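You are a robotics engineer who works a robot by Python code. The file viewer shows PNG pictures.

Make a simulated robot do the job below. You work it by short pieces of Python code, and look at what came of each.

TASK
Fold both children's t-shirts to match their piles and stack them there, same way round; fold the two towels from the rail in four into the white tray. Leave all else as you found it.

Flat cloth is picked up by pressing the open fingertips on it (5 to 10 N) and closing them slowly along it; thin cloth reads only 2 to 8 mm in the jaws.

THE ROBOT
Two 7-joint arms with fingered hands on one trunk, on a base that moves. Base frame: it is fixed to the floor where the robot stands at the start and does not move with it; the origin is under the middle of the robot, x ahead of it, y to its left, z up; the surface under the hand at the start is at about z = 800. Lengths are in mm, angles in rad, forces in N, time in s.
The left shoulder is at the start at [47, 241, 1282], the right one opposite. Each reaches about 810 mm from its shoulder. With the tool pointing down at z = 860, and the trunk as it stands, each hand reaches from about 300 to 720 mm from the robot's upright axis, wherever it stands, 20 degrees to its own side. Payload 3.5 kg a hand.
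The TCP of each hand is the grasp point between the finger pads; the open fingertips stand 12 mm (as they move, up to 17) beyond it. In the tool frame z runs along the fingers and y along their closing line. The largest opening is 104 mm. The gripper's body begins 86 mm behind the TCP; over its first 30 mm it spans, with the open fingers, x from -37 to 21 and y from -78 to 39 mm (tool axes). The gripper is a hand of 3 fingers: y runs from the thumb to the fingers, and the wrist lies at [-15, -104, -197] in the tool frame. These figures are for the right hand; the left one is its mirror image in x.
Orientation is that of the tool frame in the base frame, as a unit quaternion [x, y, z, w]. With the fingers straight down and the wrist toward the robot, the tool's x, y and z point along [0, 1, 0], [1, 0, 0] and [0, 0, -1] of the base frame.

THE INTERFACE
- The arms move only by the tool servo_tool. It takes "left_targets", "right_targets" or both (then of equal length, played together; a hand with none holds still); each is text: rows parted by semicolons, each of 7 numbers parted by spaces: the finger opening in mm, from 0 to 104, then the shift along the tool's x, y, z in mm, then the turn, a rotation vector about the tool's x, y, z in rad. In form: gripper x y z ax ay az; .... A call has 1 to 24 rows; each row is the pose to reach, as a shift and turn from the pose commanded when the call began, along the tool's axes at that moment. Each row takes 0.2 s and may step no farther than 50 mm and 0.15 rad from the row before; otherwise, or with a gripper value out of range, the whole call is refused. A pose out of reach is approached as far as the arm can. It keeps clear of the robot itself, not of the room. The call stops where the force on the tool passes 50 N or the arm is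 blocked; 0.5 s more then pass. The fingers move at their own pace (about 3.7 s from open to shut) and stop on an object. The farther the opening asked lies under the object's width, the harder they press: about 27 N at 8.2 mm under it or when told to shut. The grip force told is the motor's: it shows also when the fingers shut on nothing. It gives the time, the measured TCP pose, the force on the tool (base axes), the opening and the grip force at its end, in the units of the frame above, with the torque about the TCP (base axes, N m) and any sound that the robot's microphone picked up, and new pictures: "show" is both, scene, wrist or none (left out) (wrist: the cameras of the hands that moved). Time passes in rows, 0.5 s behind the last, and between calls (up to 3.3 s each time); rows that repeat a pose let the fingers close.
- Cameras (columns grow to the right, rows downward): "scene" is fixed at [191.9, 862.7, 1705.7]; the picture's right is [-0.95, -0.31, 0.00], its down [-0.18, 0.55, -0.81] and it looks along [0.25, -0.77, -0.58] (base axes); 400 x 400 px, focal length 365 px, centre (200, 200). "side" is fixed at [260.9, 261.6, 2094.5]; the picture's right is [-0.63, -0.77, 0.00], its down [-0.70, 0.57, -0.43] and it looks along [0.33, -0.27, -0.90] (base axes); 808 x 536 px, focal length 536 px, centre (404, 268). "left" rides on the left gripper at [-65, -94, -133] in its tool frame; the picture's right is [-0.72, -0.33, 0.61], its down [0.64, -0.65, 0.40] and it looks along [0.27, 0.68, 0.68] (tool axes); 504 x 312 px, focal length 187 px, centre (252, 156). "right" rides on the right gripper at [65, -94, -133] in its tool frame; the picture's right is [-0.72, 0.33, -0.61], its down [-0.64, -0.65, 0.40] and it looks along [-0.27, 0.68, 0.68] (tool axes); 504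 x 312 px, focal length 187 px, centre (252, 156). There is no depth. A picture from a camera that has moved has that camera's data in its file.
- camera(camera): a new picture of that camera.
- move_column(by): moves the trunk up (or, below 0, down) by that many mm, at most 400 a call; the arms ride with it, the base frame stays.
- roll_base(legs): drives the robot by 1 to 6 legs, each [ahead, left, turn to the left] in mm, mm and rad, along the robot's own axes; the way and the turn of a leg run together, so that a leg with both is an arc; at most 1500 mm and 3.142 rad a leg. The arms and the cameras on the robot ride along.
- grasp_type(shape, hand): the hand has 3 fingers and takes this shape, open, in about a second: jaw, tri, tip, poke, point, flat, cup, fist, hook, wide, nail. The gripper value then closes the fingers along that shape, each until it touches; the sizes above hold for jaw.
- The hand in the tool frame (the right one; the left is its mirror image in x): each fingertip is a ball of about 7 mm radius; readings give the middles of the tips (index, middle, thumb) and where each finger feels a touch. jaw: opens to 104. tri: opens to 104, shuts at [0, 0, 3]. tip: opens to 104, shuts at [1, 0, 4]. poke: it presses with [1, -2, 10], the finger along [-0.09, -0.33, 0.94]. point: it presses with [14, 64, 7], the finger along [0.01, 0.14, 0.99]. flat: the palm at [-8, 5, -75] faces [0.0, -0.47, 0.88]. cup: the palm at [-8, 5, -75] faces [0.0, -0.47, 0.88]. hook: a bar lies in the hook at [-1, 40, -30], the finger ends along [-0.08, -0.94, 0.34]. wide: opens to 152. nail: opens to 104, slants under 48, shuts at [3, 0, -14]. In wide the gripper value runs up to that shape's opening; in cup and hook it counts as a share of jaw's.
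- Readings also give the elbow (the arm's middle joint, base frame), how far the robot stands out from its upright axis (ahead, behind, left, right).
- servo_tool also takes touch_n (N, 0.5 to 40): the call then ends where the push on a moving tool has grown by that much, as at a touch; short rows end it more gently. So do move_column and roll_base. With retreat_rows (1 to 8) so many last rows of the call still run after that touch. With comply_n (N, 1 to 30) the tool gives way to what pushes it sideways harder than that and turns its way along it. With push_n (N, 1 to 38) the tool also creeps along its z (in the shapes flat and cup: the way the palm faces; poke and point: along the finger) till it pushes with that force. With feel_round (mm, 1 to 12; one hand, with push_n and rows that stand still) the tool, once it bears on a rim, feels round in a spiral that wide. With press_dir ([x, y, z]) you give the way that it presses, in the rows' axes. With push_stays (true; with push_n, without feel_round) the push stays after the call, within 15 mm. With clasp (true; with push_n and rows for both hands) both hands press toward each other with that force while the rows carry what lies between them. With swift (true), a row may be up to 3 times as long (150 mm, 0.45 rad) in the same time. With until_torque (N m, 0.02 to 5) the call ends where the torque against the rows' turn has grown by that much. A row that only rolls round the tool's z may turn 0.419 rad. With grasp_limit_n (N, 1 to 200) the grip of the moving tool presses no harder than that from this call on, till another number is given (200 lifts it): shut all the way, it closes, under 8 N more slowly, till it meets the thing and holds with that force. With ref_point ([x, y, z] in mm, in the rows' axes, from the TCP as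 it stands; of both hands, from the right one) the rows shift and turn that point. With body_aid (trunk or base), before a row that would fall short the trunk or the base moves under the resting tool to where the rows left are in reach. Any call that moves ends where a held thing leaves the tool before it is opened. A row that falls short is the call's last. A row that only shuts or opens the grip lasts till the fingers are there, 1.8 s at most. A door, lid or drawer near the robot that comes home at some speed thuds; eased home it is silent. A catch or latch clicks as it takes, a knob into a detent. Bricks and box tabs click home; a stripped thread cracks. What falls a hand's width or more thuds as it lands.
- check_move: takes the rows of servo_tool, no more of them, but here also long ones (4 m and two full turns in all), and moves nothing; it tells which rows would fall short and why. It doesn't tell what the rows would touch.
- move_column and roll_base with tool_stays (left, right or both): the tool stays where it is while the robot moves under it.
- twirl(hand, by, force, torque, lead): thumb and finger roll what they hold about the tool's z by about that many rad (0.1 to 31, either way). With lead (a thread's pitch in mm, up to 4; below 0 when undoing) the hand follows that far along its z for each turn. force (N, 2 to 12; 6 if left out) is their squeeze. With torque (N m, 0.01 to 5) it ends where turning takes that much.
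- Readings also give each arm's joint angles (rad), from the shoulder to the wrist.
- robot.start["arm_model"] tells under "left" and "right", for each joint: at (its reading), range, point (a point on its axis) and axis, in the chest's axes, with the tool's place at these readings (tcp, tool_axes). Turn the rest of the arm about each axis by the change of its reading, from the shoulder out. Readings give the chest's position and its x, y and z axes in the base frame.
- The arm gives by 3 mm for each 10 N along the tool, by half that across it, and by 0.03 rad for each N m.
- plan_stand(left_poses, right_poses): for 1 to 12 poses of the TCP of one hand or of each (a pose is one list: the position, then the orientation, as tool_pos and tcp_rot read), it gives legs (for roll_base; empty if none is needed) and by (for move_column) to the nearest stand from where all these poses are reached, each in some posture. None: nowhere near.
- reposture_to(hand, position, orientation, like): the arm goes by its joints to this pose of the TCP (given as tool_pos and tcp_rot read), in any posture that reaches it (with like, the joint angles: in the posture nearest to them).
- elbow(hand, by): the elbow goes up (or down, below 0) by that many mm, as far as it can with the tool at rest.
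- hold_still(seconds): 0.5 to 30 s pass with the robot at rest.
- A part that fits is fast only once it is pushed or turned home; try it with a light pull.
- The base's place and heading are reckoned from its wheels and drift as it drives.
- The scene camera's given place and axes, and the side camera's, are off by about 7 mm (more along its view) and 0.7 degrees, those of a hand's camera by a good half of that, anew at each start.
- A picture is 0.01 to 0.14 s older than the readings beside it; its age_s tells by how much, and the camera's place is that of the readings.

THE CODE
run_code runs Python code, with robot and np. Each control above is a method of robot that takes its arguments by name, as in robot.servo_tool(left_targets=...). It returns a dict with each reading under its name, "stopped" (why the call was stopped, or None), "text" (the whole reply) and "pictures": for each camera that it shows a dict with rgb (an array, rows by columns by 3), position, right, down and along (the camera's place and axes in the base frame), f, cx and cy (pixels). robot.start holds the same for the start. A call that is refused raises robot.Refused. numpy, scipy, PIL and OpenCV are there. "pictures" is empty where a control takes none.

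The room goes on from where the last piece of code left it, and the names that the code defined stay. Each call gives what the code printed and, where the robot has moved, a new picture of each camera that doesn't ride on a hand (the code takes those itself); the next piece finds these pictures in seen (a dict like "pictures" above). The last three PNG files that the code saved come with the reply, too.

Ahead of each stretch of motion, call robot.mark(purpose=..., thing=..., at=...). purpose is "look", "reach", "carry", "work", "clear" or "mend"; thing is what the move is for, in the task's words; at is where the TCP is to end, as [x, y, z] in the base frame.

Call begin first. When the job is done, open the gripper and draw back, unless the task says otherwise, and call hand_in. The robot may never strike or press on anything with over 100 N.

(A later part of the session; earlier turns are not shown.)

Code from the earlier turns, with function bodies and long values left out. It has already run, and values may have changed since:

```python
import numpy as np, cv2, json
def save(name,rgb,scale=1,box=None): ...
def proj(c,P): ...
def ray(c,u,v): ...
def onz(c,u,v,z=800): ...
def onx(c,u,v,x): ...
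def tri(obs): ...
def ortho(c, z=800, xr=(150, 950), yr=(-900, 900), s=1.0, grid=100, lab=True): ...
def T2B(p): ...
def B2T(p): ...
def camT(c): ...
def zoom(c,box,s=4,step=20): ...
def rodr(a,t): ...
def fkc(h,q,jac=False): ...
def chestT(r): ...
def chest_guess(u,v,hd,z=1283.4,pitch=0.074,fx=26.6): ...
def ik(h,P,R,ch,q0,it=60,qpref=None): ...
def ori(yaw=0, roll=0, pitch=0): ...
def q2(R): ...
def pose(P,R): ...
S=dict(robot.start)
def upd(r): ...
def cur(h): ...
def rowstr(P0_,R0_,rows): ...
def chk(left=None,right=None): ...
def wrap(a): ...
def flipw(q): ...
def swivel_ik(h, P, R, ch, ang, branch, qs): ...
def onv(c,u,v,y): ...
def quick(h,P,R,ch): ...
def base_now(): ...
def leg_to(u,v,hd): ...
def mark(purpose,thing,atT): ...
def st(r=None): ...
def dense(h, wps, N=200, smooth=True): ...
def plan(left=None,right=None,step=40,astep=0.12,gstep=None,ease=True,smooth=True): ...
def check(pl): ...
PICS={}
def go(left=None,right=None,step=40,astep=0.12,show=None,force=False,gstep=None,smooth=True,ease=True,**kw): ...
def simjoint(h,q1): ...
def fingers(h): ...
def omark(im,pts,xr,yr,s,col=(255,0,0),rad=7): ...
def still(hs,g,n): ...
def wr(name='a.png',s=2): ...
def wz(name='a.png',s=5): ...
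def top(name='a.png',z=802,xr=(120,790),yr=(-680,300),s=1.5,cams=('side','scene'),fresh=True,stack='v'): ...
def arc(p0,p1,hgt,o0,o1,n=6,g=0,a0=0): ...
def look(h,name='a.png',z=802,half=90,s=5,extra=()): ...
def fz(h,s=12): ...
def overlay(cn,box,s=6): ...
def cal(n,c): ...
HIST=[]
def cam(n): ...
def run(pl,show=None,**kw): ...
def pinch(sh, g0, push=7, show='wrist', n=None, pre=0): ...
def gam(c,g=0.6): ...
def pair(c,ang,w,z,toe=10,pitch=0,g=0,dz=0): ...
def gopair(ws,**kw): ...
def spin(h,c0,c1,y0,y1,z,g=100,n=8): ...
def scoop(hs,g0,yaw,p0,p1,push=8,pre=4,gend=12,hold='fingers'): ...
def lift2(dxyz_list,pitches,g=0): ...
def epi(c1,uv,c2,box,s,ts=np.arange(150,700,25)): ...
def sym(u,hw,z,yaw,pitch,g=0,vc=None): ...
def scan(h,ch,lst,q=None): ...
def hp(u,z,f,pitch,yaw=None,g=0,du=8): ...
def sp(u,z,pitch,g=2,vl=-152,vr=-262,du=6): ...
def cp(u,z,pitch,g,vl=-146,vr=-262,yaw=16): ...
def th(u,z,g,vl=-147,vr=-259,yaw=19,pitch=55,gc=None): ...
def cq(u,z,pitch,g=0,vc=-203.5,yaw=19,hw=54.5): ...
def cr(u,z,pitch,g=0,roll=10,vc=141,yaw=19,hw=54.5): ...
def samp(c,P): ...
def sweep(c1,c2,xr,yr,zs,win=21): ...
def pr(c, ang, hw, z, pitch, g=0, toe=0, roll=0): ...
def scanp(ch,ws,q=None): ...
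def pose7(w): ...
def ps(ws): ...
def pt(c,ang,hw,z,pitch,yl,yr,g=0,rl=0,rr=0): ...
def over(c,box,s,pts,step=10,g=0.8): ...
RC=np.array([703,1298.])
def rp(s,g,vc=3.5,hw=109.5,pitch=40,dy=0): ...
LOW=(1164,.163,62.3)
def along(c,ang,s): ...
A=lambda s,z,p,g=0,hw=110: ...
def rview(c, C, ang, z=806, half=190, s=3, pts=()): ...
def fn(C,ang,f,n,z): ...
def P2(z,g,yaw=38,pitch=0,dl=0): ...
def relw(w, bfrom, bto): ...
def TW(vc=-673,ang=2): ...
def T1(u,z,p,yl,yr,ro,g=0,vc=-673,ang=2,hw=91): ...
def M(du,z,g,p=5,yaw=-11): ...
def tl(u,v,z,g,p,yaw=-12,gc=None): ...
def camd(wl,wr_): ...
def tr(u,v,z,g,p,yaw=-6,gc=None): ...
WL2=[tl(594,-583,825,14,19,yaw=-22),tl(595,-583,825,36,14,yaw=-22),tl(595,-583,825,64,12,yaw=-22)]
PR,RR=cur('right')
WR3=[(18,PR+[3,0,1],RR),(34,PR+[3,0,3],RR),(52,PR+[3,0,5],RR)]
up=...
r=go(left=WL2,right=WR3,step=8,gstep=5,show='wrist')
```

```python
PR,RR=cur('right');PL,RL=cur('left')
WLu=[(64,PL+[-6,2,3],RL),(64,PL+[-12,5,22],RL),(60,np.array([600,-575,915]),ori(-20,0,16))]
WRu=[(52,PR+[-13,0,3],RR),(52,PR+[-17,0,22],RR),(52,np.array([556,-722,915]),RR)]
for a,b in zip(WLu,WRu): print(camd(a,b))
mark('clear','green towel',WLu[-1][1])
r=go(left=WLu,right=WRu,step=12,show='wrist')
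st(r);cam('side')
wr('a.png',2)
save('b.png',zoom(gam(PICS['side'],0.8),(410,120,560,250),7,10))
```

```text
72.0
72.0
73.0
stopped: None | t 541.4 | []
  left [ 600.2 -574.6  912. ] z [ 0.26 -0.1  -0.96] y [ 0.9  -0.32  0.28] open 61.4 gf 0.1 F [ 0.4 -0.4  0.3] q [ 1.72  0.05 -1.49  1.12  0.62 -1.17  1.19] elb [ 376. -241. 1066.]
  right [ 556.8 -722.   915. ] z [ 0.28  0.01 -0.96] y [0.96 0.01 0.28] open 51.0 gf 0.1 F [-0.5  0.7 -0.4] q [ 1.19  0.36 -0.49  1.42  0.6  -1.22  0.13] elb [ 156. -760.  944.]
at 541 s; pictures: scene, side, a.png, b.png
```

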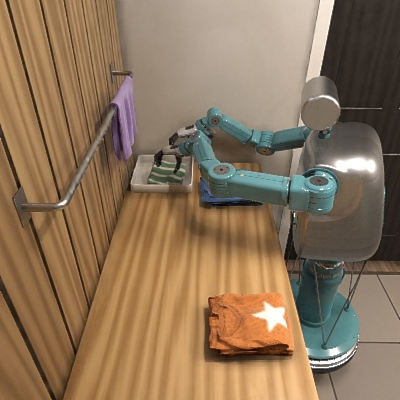

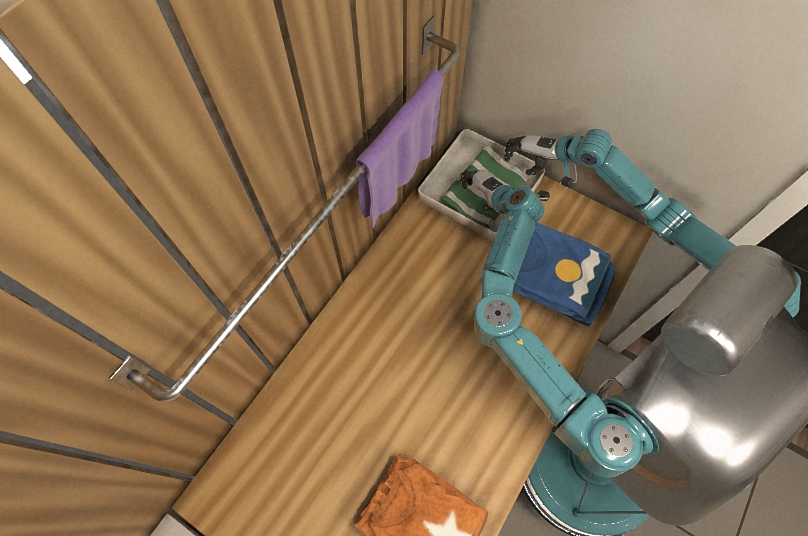

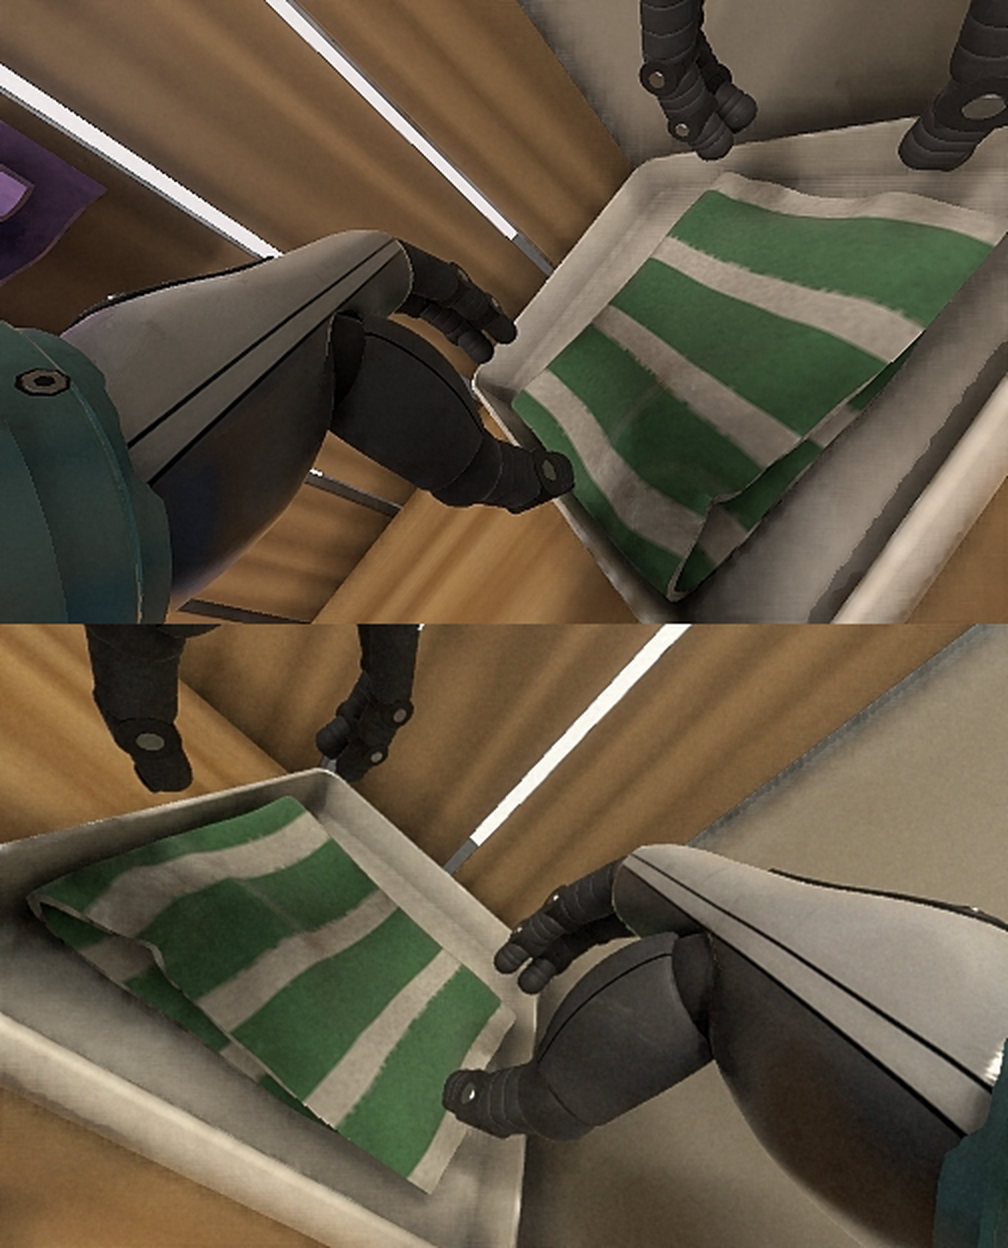

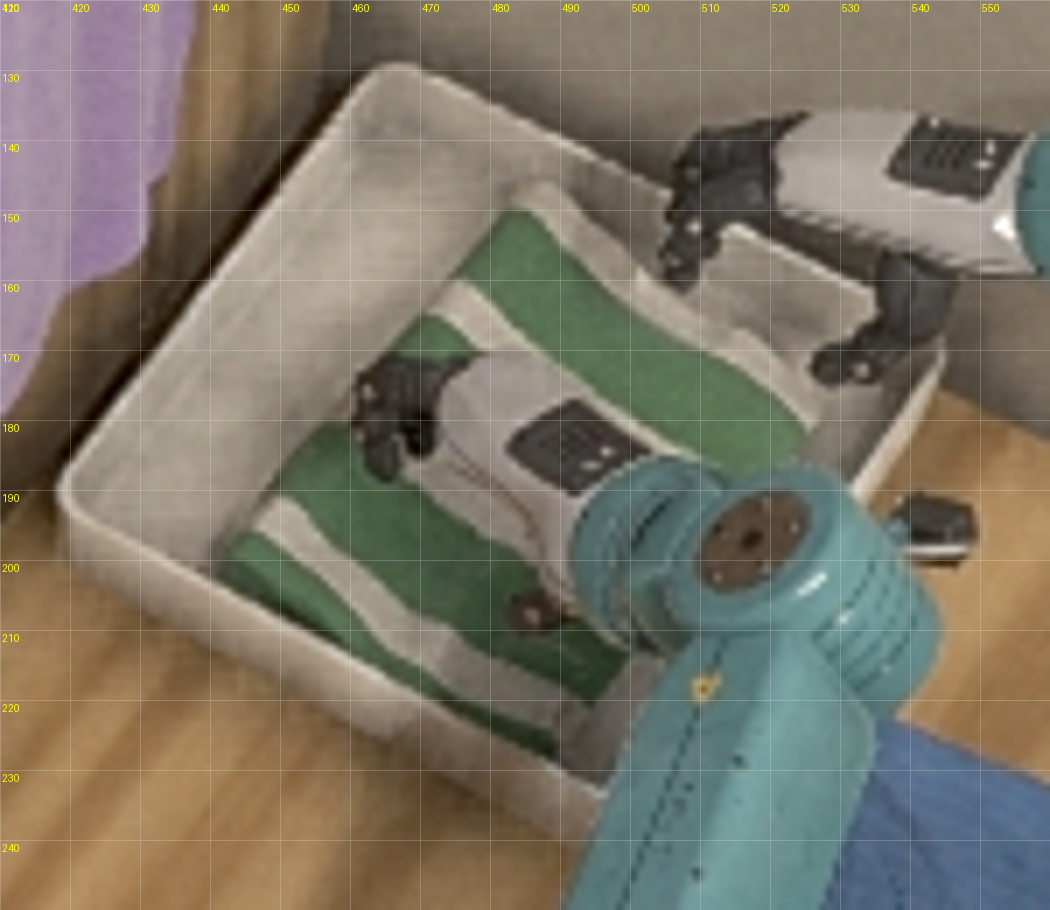

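```python
a=ortho(gam(PICS['left']),822,(470,780),(-830,-520),2.2,50)
b=ortho(gam(PICS['right']),822,(470,780),(-830,-520),2.2,50)
save('a.png',np.hstack([a,b]))
L,Rr=PICS['left'],PICS['right']
print('near-left corner',tri([(L,672/2,598/2),(Rr,28/2,(897-624)/2)]))
print('far-left',tri([(L,514/2,397/2),(Rr,289/2,(797-624)/2)]))
print('far-right',tri([(L,725/2,173/2),(Rr,515/2,(1017-624)/2)]))
print('near-right',onz(Rr,430/2,(1193-624)/2,815))
print('bump',tri([(L,714/2,497/2),(Rr,157/2,(945-624)/2)]))
save('b.png',zoom(gam(L,0.6),(300,130,504,312),5,20))
save('c.png',zoom(gam(Rr,0.6),(0,100,240,312),5,20))
```

```text
near-left corner (array([ 535.3, -550.2,  831.6]), array([2.5, 2.5]))
far-left (array([ 652.7, -562.9,  869.5]), array([2.5, 2.5]))
far-right (array([ 682. , -796.5,  826.8]), array([0.8, 0.8]))
near-right [ 525.87 -769.98  815.  ]
bump (array([ 541.9, -593.4,  841. ]), array([1.8, 1.8]))
at 541 s; pictures: a.png, b.png, c.png
```

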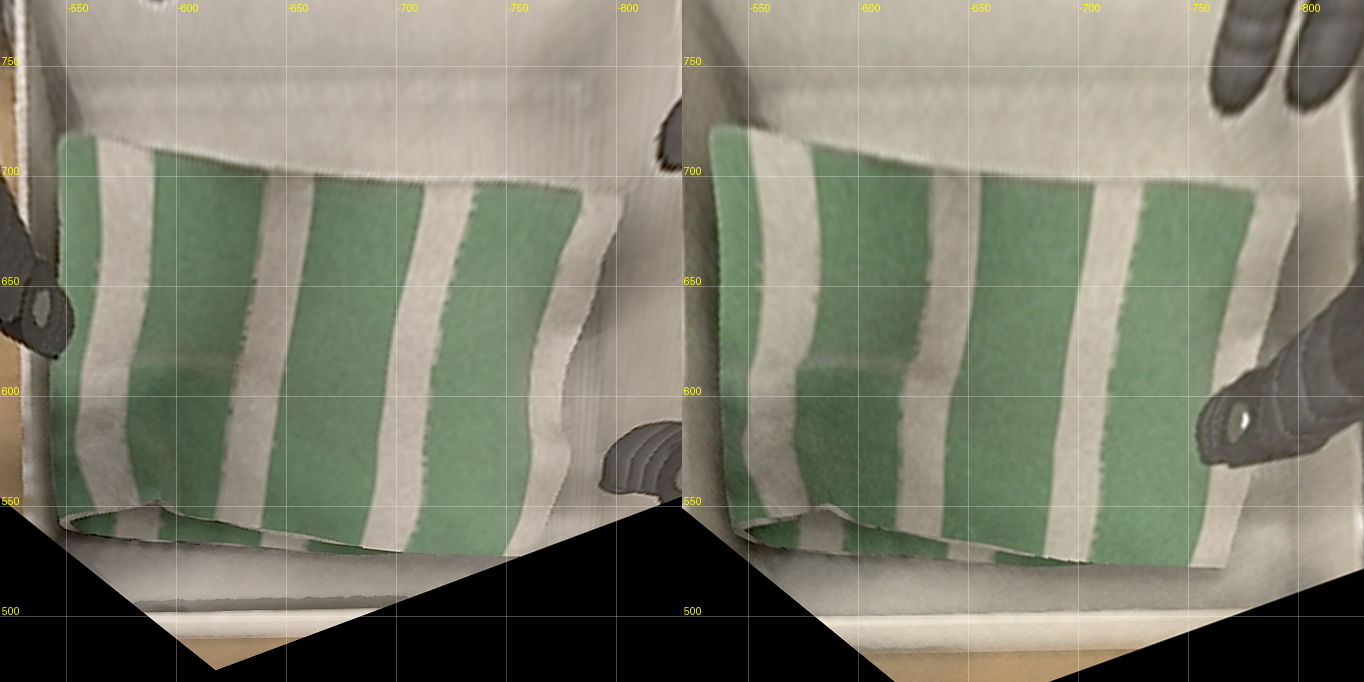

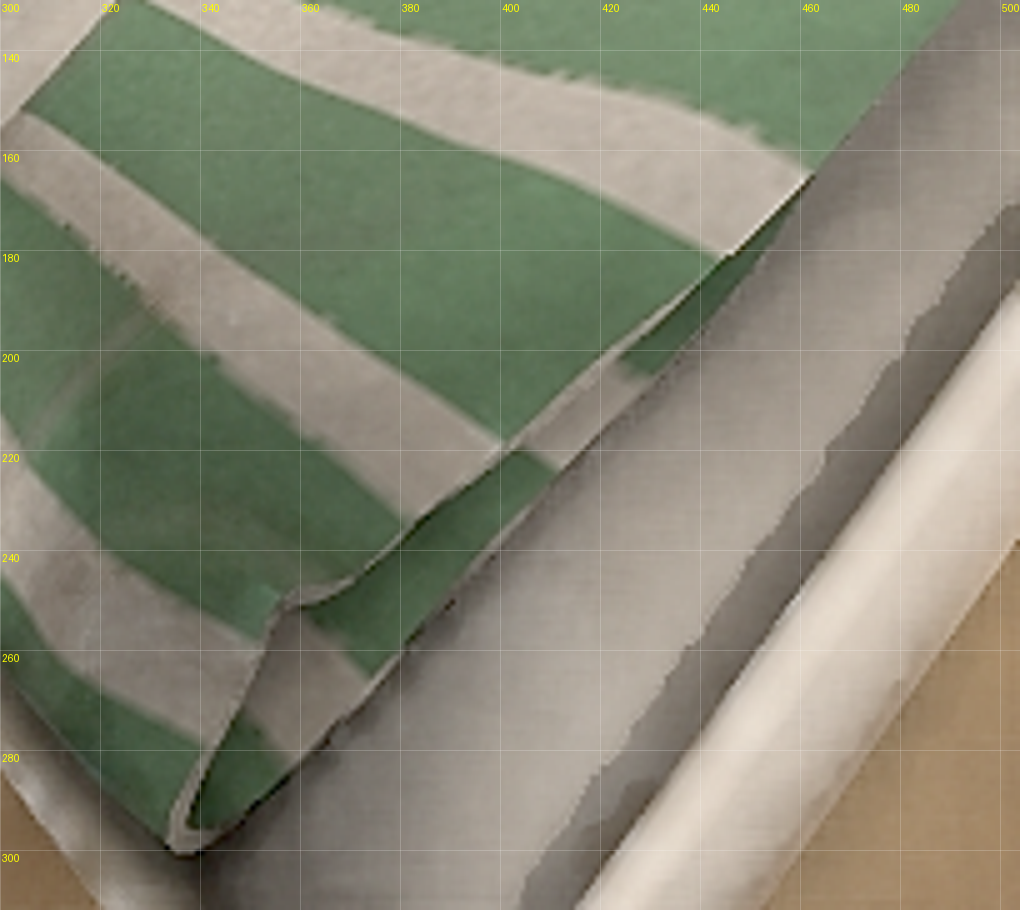

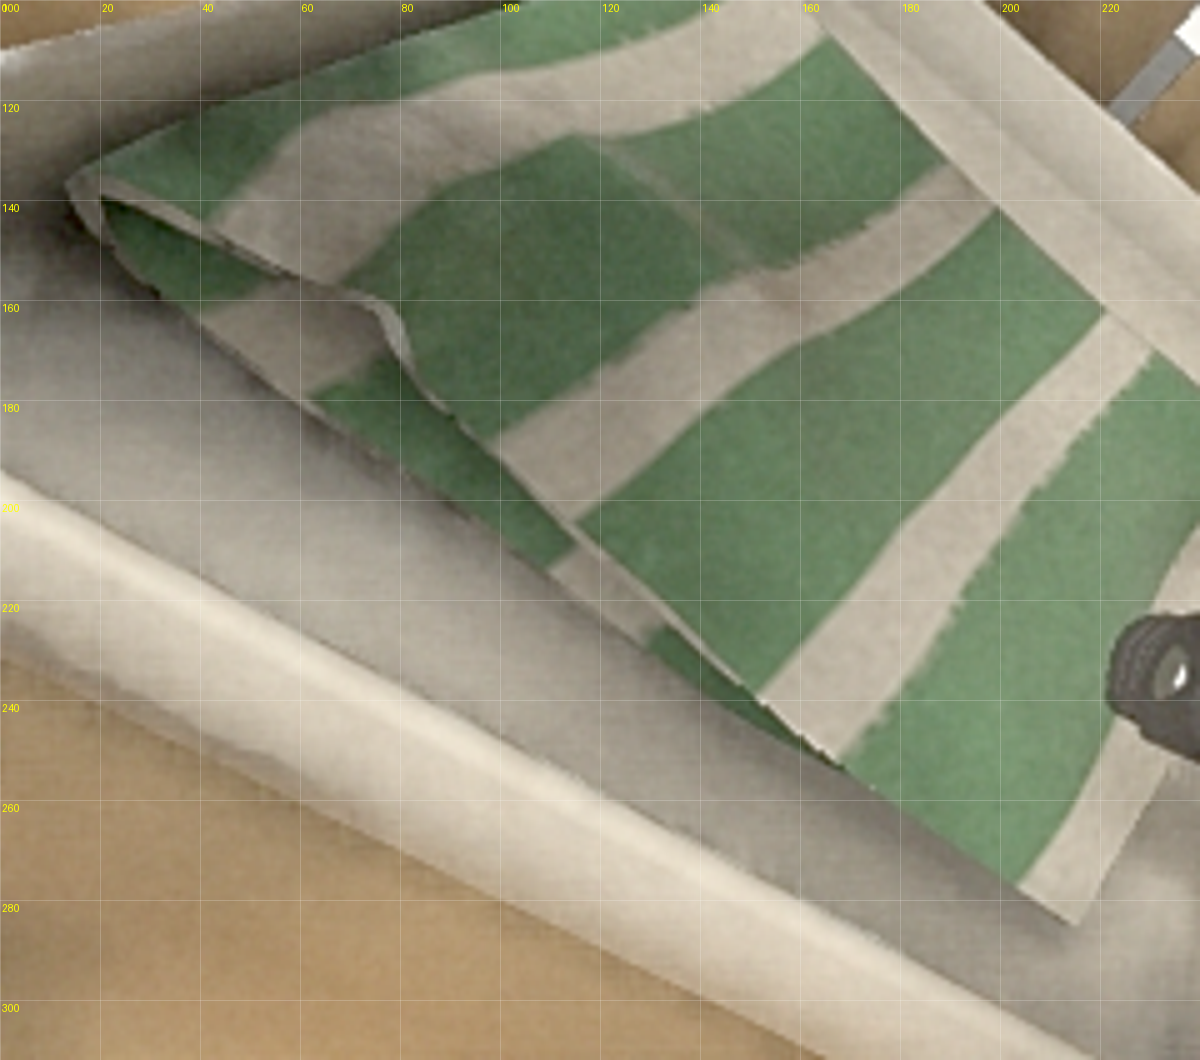

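```python
print([(i,n,round(t)) for i,(n,t,c) in enumerate(HIST)][:12])
idx=[(i,n,round(t)) for i,(n,t,c) in enumerate(HIST) if t>330]
print(idx)
print(RC,LOW)
s0=[c for n,t,c in HIST if n=='side'][0]; c0=[c for n,t,c in HIST if n=='scene'][0]
save('a.png',zoom(gam(s0,0.8),(160,50,470,400),3.2,20))
save('b.png',zoom(gam(c0,0.8),(10,60,150,290),5,20))
```

```text
[(0, 'right', 37), (1, 'side', 37), (2, 'scene', 37), (3, 'left', 41), (4, 'right', 41), (5, 'side', 41), (6, 'scene', 41), (7, 'left', 45), (8, 'right', 45), (9, 'left', 49), (10, 'right', 49), (11, 'side', 49)]
[(224, 'left', 330), (225, 'right', 330), (226, 'side', 330), (227, 'side', 330), (228, 'scene', 330), (229, 'left', 334), (230, 'right', 334), (231, 'side', 334), (232, 'side', 334), (233, 'scene', 334), (234, 'left', 339), (235, 'right', 339), (236, 'side', 339), (237, 'left', 345), (238, 'right', 345), (239, 'side', 345), (240, 'scene', 345), (241, 'left', 350), (242, 'right', 350), (243, 'side', 350), (244, 'scene', 350), (245, 'left', 352), (246, 'right', 352), (247, 'left', 358), (248, 'right', 358), (249, 'side', 358), (250, 'scene', 358), (251, 'left', 364), (252, 'right', 364), (253, 'scene', 364), (254, 'side', 364), (255, 'left', 375), (256, 'right', 375), (257, 'left', 375), (258, 'right', 375), (259, 'scene', 375), (260, 'side', 375), (261, 'scene', 375), (262, 'left', 375), (263, 'right', 375), (264, 'left', 384), (265, 'right', 384), (266, 'side', 384), (267, 'scene', 384), (268, 'left', 392), (269, 'right', 392), (270, 'side', 392), (271, 'scene', 392), (272, 'left', 395), (273, 'right', 395), (274, 'side', 395), (275, 'scene', 395), (276, 'left', 400), (277, 'right', 400), (278, 'side', 400), (279, 'scene', 400), (280, 'left', 403), (281, 'right', 403), (282, 'left', 407), (283, 'right',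 407), (284, 'side', 407), (285, 'scene', 407), (286, 'side', 411), (287, 'scene', 411), (288, 'left', 411), (289, 'right', 411), (290, 'left', 415), (291, 'right', 415), (292, 'side', 415), (293, 'scene', 415), (294, 'left', 419), (295, 'right', 419), (296, 'scene', 419), (297, 'left', 423), (298, 'right', 423), (299, 'scene', 423), (300, 'left', 429), (301, 'right', 429), (302, 'scene', 429), (303, 'left', 439), (304, 'right', 439), (305, 'left', 446), (306, 'right', 446), (307, 'side', 446), (308, 'scene', 446), (309, 'left', 449), (310, 'right', 449), (311, 'side', 449), (312, 'scene', 449), (313, 'side', 452), (314, 'scene', 452), (315, 'left', 452), (316, 'right', 452), (317, 'left', 454), (318, 'right', 454), (319, 'side', 454), (320, 'scene', 454), (321, 'left', 460), (322, 'right', 460), (323, 'side', 460), (324, 'scene', 460), (325, 'left', 463), (326, 'right', 463), (327, 'side', 463), (328, 'scene', 463), (329, 'side', 467), (330, 'scene', 467), (331, 'left', 467), (332, 'right', 467), (333, 'side', 473), (334, 'scene', 473), (335, 'left', 473), (336, 'right', 473), (337, 'left', 478), (338, 'right', 478), (339, 'side', 478), (340, 'scene', 478), (341, 'left', 480), (342, 'right', 480), (343, 'side', 480), (344, 'scene', 480), (345, 'left', 484), (346, 'right', 484), (347, 'side', 484), (348, 'scene', 484), (349, 'left', 485), (350, 'right', 485), (351, 'left', 491), (352, 'right', 491), (353, 'side', 491), (354, 'scene', 491), (355, 'left', 494), (356, 'right', 494), (357, 'side', 494), (358, 'scene', 494), (359, 'left', 498), (360, 'right', 498), (361, 'left', 500), (362, 'right', 500), (363, 'left', 503), (364, 'right', 503), (365, 'left', 506), (366, 'right', 506), (367, 'side', 506), (368, 'scene', 506), (369, 'left', 507), (370, 'right', 507), (371, 'side',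 507), (372, 'scene', 507), (373, 'left', 512), (374, 'right', 512), (375, 'left', 514), (376, 'right', 514), (377, 'left', 517), (378, 'right', 517), (379, 'left', 519), (380, 'right', 519), (381, 'left', 523), (382, 'right', 523), (383, 'left', 525), (384, 'right', 525), (385, 'side', 525), (386, 'scene', 525), (387, 'left', 529), (388, 'right', 529), (389, 'left', 534), (390, 'right', 534), (391, 'left', 535), (392, 'right', 535), (393, 'side', 535), (394, 'scene', 535), (395, 'side', 535), (396, 'scene', 535), (397, 'left', 535), (398, 'right', 535), (399, 'left', 539), (400, 'right', 539), (401, 'side', 539), (402, 'left', 541), (403, 'right', 541), (404, 'side', 541)]
[ 703. 1298.] (1164, 0.163, 62.3)
at 541 s; pictures: a.png, b.png
```

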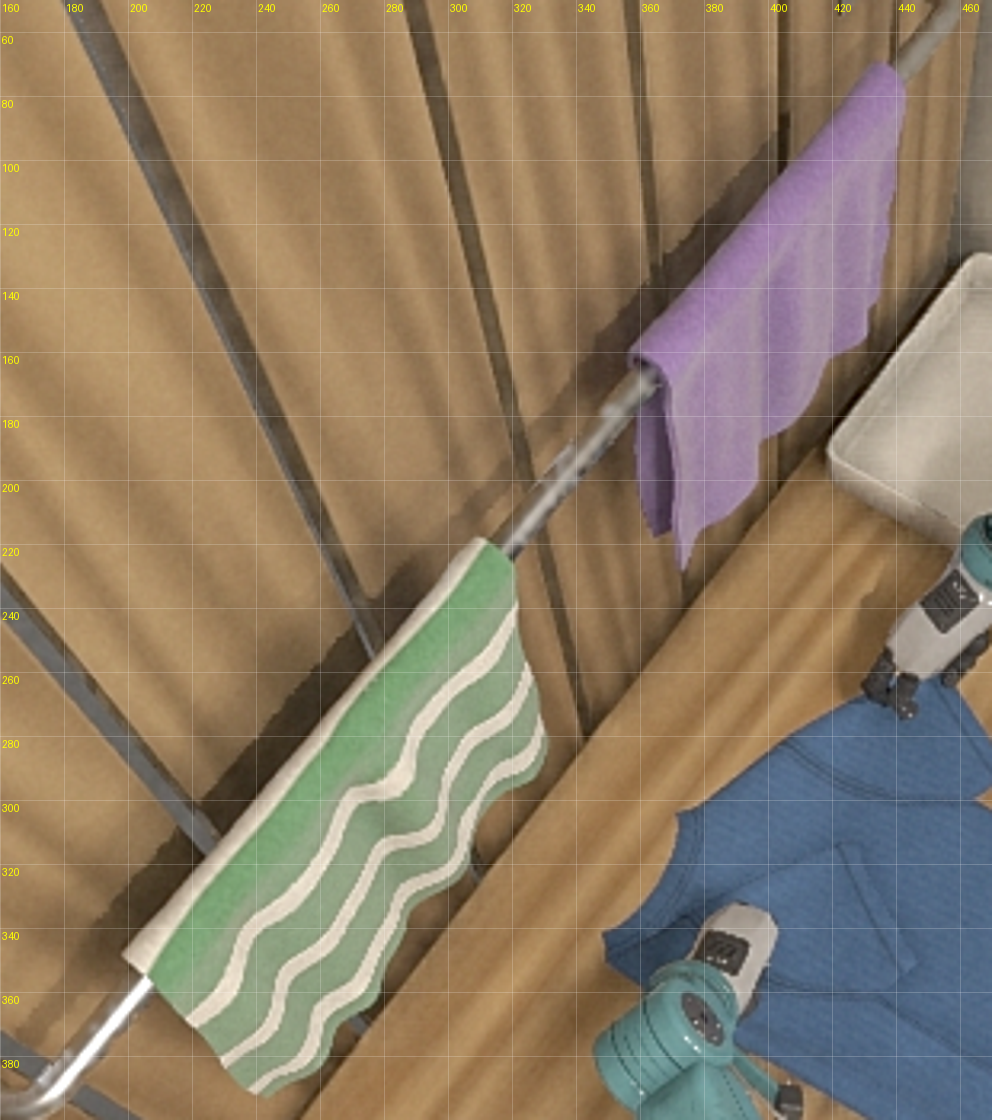

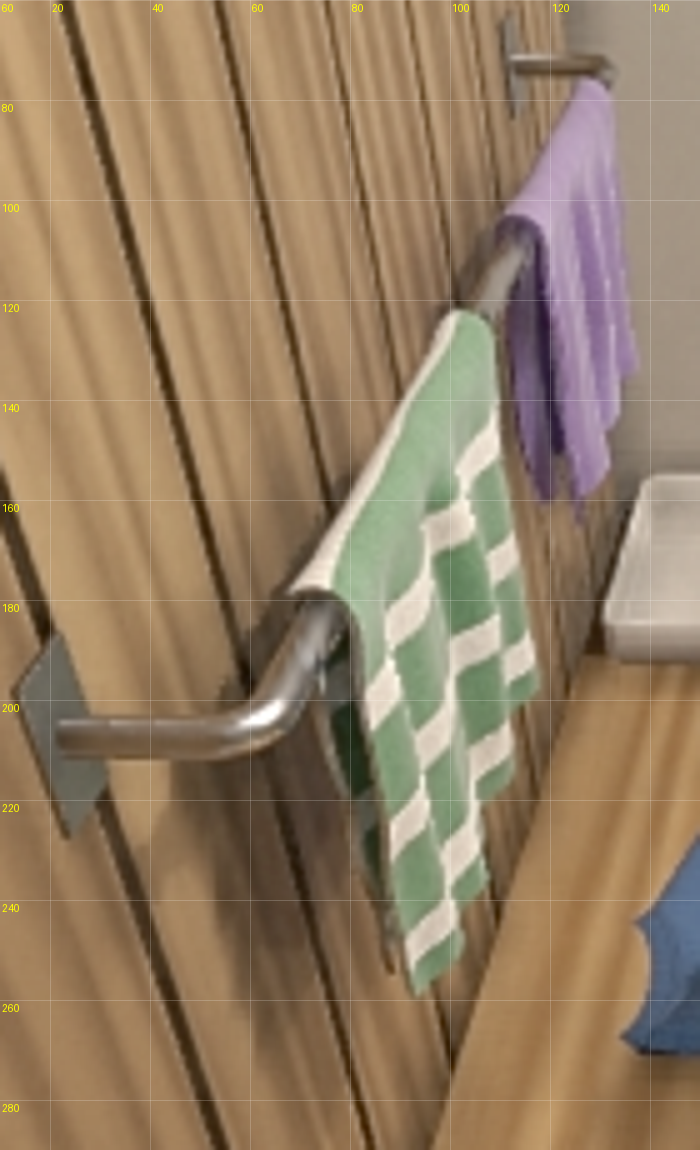

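```python
print('green',onv(c0,93.5,259,135),onv(c0,88,254.5,135))
print('purple',onv(c0,126,164.5,-293),onv(c0,119,160.5,-293))
print(tri([(c0,126,164.5),(s0,373,228.5)]),tri([(c0,119,160.5),(s0,364.5,218)]))
def H(i): return HIST[i][2]
save('a.png',np.vstack([np.hstack([H(255)['rgb'],H(256)['rgb']]),np.hstack([H(264)['rgb'],H(265)['rgb']]),np.hstack([H(268)['rgb'],H(269)['rgb']]),np.hstack([H(272)['rgb'],H(273)['rgb']])]),1.3)
save('b.png',np.vstack([np.hstack([H(276)['rgb'],H(277)['rgb']]),np.hstack([H(280)['rgb'],H(281)['rgb']]),np.hstack([H(282)['rgb'],H(283)['rgb']]),np.hstack([H(288)['rgb'],H(289)['rgb']])]),1.3)
save('c.png',np.vstack([np.hstack([H(290)['rgb'],H(291)['rgb']]),np.hstack([H(294)['rgb'],H(295)['rgb']]),np.hstack([H(297)['rgb'],H(298)['rgb']]),np.hstack([H(300)['rgb'],H(301)['rgb']])]),1.3)
```

```text
green [ 695.99  135.   1087.36] [ 706.54  135.   1102.04]
purple [ 685.69 -293.   1099.44] [ 707.03 -293.   1114.52]
(array([ 683.7, -282.2, 1105.8]), array([0.5, 0.5])) (array([ 707.5, -288.1, 1117.8]), array([1.8, 1.8]))
at 541 s; pictures: a.png, b.png, c.png
```

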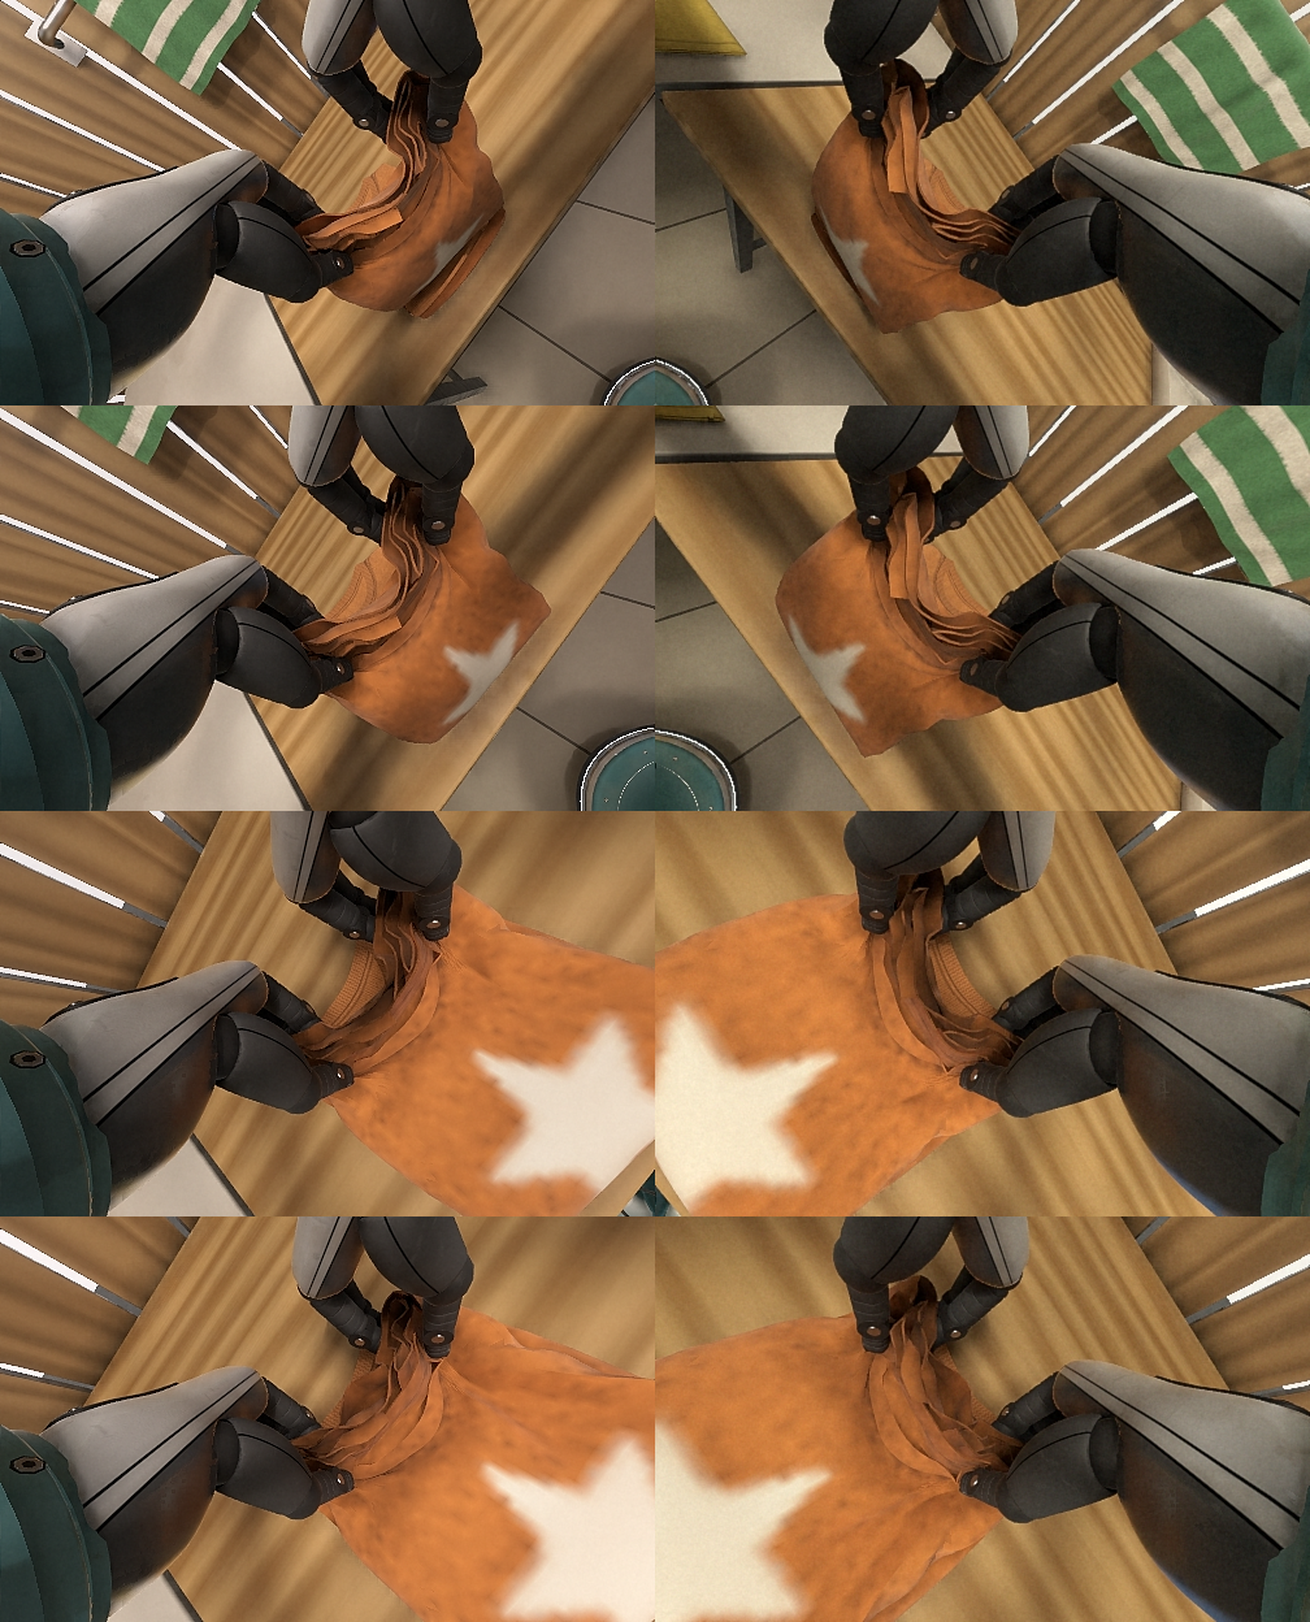

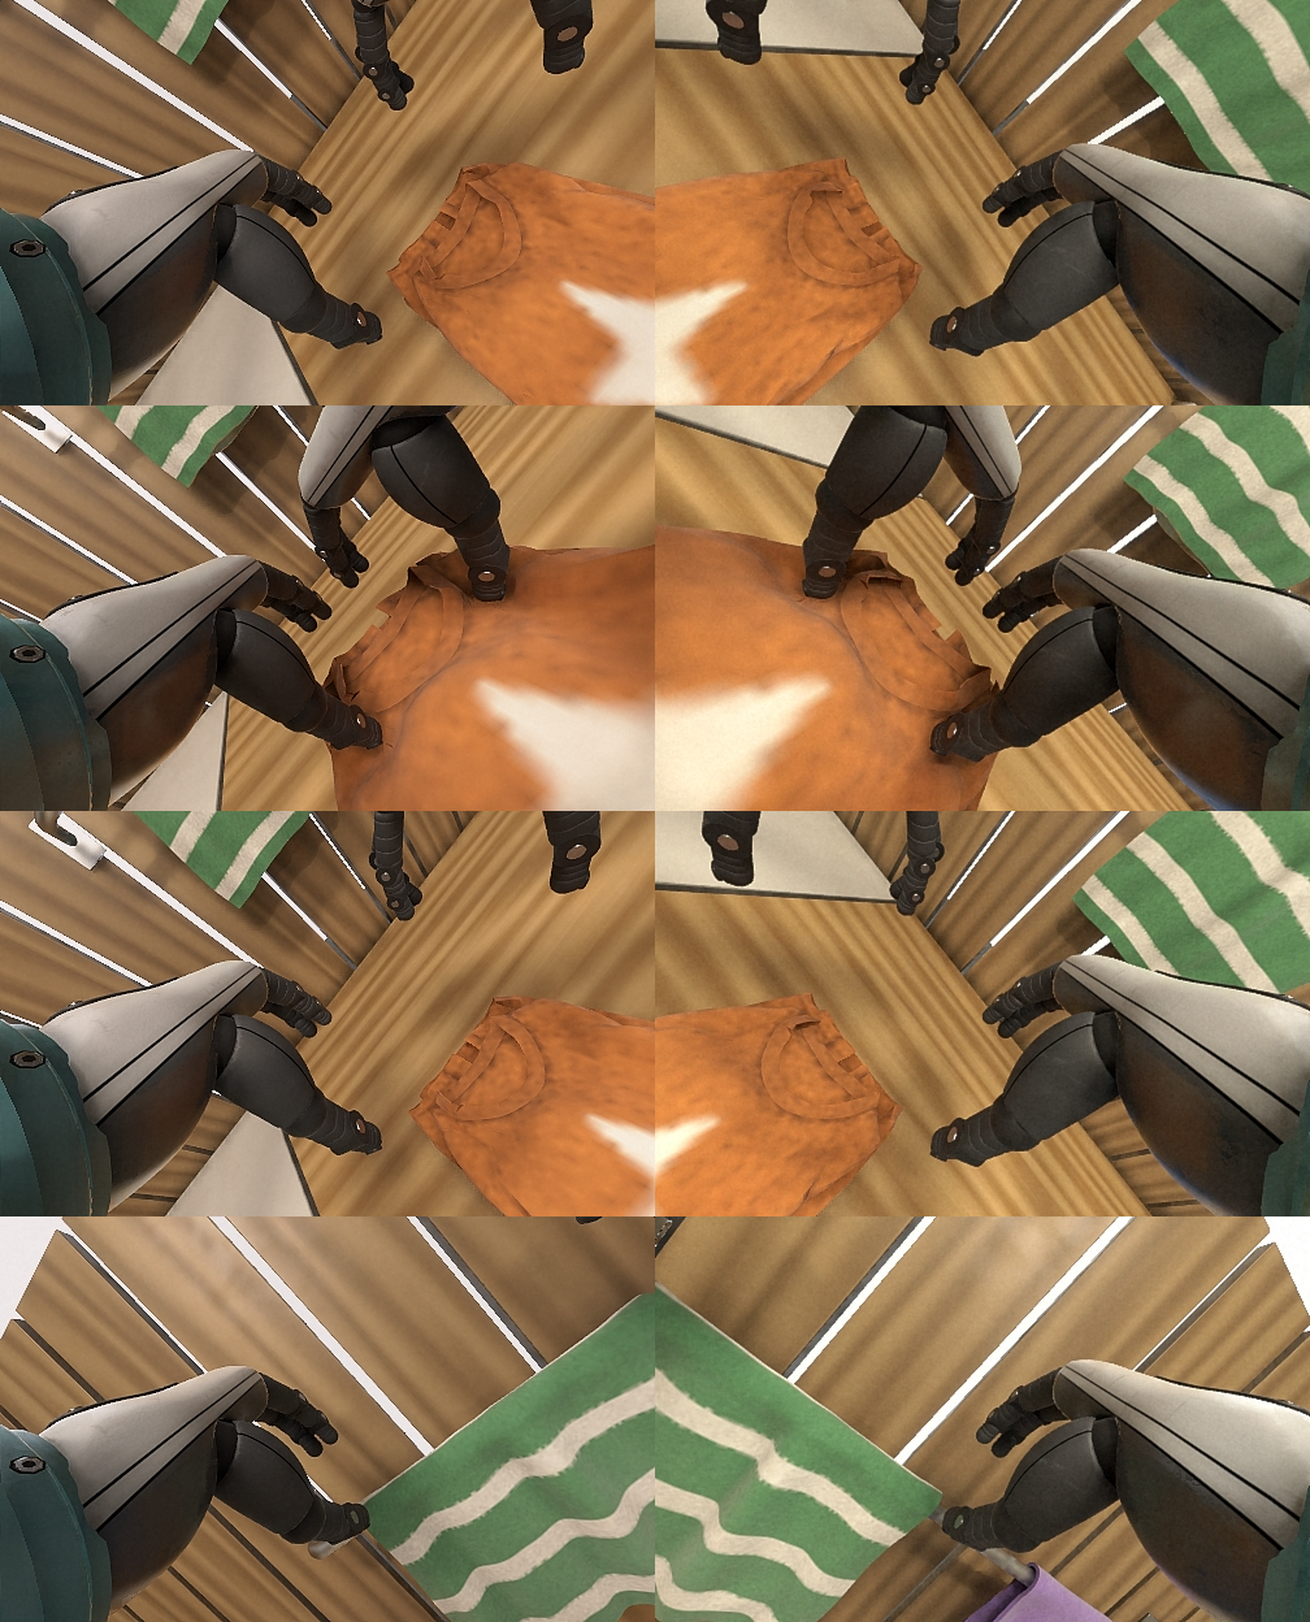

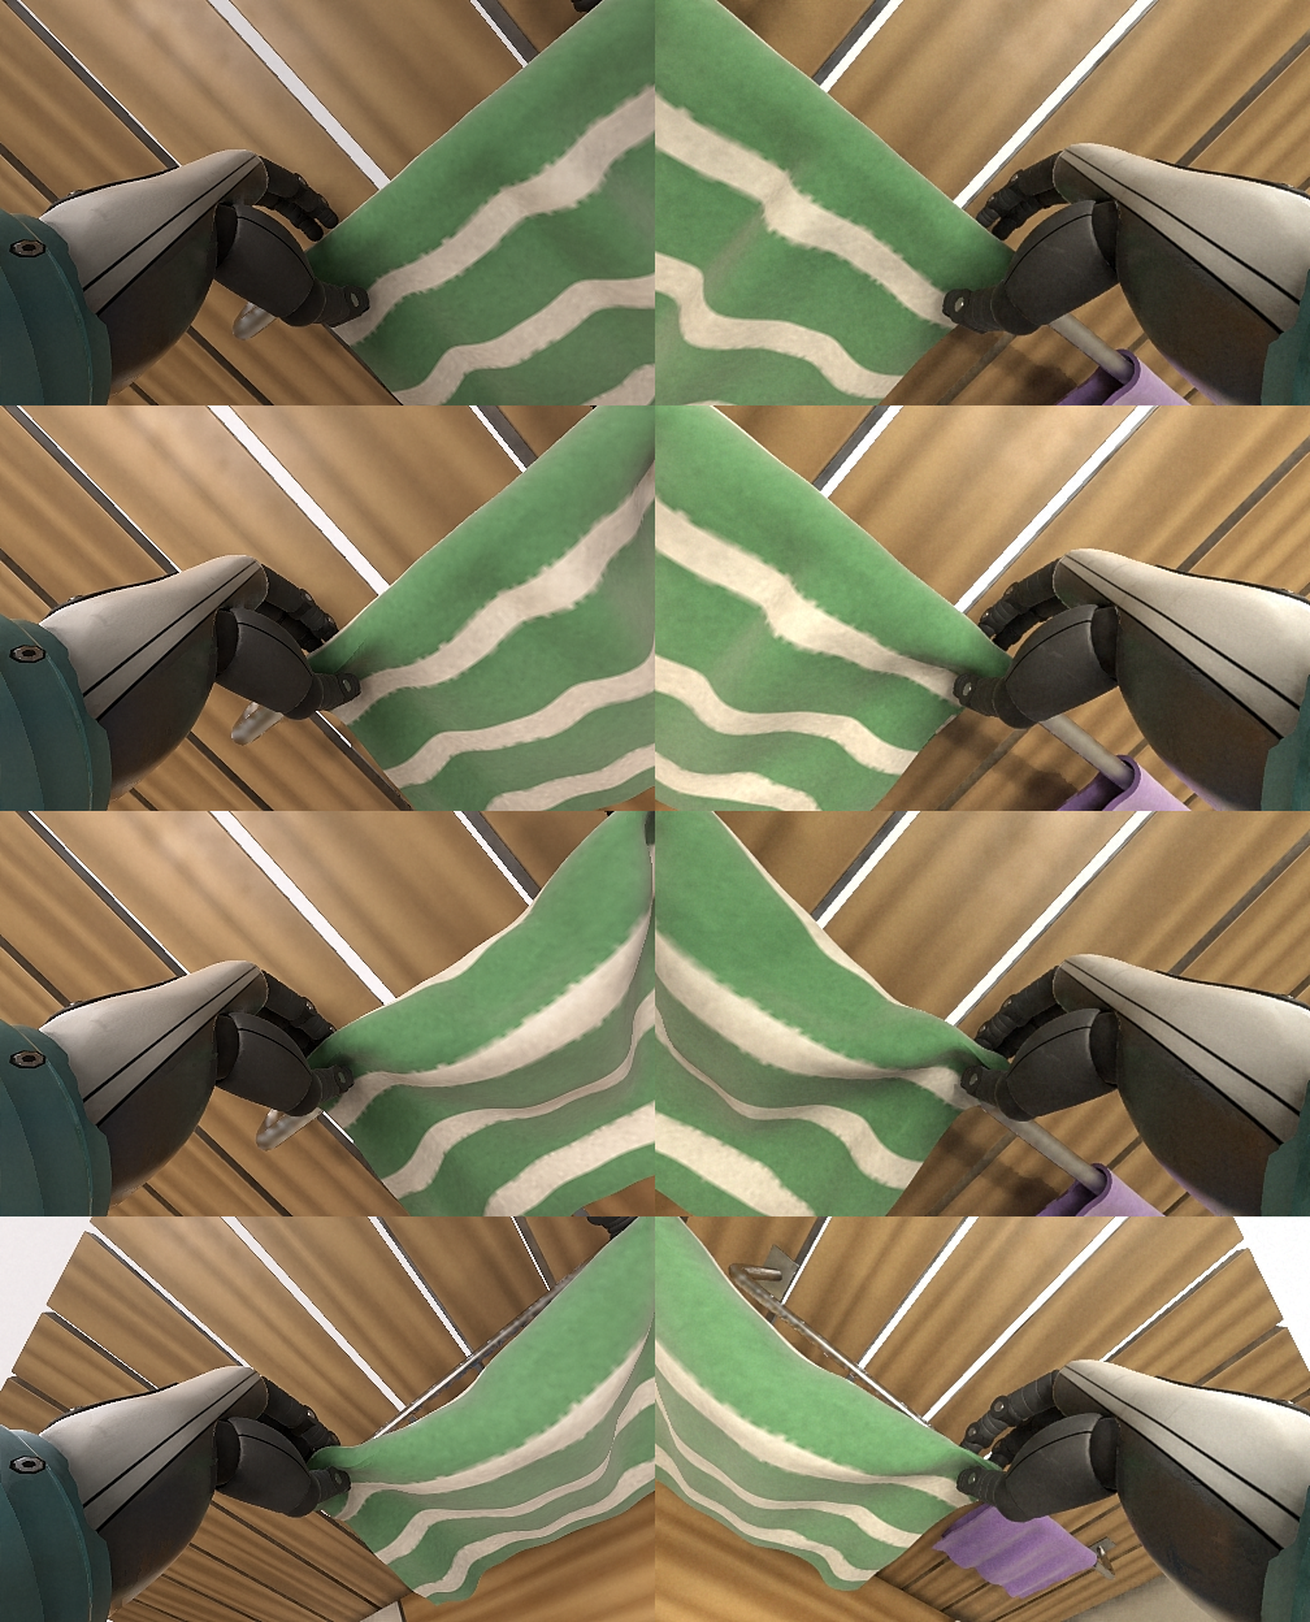

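```python
print([k for k in S]); print({k:S[k] for k in S if 'stand' in k or 'out' in k})
qL=np.array(S['left_joint angles']);qR=np.array(S['right_joint angles'])
print('chest now',chestT(S)[0].round(), base_now())
RC=np.array([718.,1298.])
ch=chest_guess(-80,-392,1.5*np.pi/180,*LOW)
print('rail')
ws=[pr((560,-400),0,107,1050,20,g=52),pr((570,-400),0,107,1250,32,g=52),rp(-110,52,-400,107),rp(-2,50,-400,107),pr((615,-400),0,107,1415,34),pr((505,-400),0,107,1420,25)]
q=scanp(ch,ws)
for p in(35,30):
    print(p);scanp(ch,[rp(-2,50,-400,107,p)],dict(q))
```

```text
['stopped', 'text', 'clock', 'left_tool_pos', 'left_tcp_rot', 'left_force', 'left_ft_torque', 'left_opening', 'left_finger_force', 'left_shape', 'left_fingertips', 'left_joint angles', 'left_elbow', 'right_tool_pos', 'right_tcp_rot', 'right_force', 'right_ft_torque', 'right_opening', 'right_finger_force', 'right_shape', 'right_fingertips', 'right_joint angles', 'right_elbow', 'trunk travel left (down, up)', 'robot x, y, heading', 'stands out', 'chest position', 'chest axes', 'pictures', 'arm_model', "left joints allow a turn about the tool's z of", "right joints allow a turn about the tool's z of", 'left_mean force', 'right_mean force', 'right_still pressing with', 'right hand out of reach, approached as far as the arm can', 'right_touch', 'stopped in row 4 (left hand)', 'stopped in row 6 (right hand)', 'stopped in row 1 (left hand)']
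{'stands out': [780.0, 240.0, 300.0, 400.0], "left joints allow a turn about the tool's z of": [1.222, -0.698], "right joints allow a turn about the tool's z of": [1.92, -1.047], 'right hand out of reach, approached as far as the arm can': 'row 6 (row 6: the arm is stretched; short by 0.0 mm and 0.0 rad)'}
chest now [   0. -361. 1093.] (np.float64(-79.98128060309256), np.float64(-336.7669739643265), np.float64(-0.3091592653589793))
rail
   l [ 560. -293. 1050.] [ 1.73  0.48 -1.43  1.73  0.65 -1.36  1.26] err 0.0 0.0 elb [ 273.  -28. 1162.] wr [ 394. -278. 1200.] d 421
   r [ 560. -507. 1050.] [ 1.23  0.38 -0.76  1.81  0.31 -1.61  0.8 ] err 0.0 0.0 elb [ 272. -716. 1040.] wr [ 394. -522. 1200.] d 403
   l [ 570. -293. 1250.] [ 2.05  0.42 -1.32  1.58  0.78 -1.4   1.1 ] err 0.0 0.0 elb [ 264.  -45. 1255.] wr [ 377. -278. 1362.] d 450
   r [ 570. -507. 1250.] [ 1.77  0.42 -0.91  1.66  0.55 -1.61  0.87] err 0.0 0.0 elb [ 295. -725. 1188.] wr [ 377. -522. 1362.] d 434
   l [ 647. -293. 1382.] [ 2.19  0.11 -1.19  0.82  0.77 -1.13  0.71] err 0.0 0.0 elb [ 262. -135. 1304.] wr [ 440. -278. 1466.] d 555
   r [ 647. -507. 1382.] [ 2.08  0.2  -0.95  0.97  0.58 -1.26  0.62] err 0.0 0.0 elb [ 286. -660. 1278.] wr [ 440. -522. 1466.] d 540
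   l [ 717. -293. 1300.] [ 2.05 -0.01 -1.19  0.53  0.69 -0.86  0.65] err 0.0 0.0 elb [ 280. -173. 1264.] wr [ 510. -278. 1383.] d 575
   r [ 717. -507. 1300.] [ 1.95  0.14 -1.01  0.77  0.53 -0.99  0.64] err 0.0 0.0 elb [ 300. -641. 1242.] wr [ 510. -522. 1383.] d 559
   l [ 615. -293. 1415.] [ 2.3   0.02 -1.09  0.63  0.84 -1.26  0.54] err 0.0 0.0 elb [ 244. -162. 1334.] wr [ 418. -278. 1520.] d 569
   r [ 615. -507. 1415.] [ 2.23  0.15 -0.98  0.81  0.73 -1.36  0.54] err 0.0 0.0 elb [ 266. -644. 1320.] wr [ 418. -522. 1520.] d 556
   l [ 505. -293. 1420.] [ 2.42  0.21 -1.18  1.05  1.1  -1.61  0.75] err 0.0 0.0 elb [ 220. -108. 1360.] wr [ 327. -278. 1555.] d 530
   r [ 505. -507. 1420.] [ 2.41  0.32 -1.17  1.15  1.09 -1.66  0.75] err 0.0 0.0 elb [ 233. -693. 1354.] wr [ 327. -522. 1555.] d 518
35
   l [ 717. -293. 1300.] [ 2.15 -0.21 -1.32  0.07  1.05 -0.78  0.37] err 8.3 0.005 elb [ 259. -233. 1285.] wr [ 513. -277. 1395.] d 582
   r [ 717. -507. 1300.] [ 2.08  0.08 -1.21  0.55  0.8  -0.95  0.57] err 0.0 0.0 elb [ 290. -620. 1273.] wr [ 518. -522. 1401.] d 574
30
   l [ 717. -293. 1300.] [ 2.16 -0.22 -1.35  0.04  1.13 -0.86  0.32] err 27.4 0.015 elb [ 258. -236. 1286.] wr [ 512. -275. 1397.] d 581
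   r [ 717. -507. 1300.] [ 2.18 -0.13 -1.28  0.07  1.07 -0.89  0.29] err 8.9 0.006 elb [ 270. -557. 1295.] wr [ 522. -523. 1411.] d 582
at 541 s; pictures: none, as the robot has not moved
```

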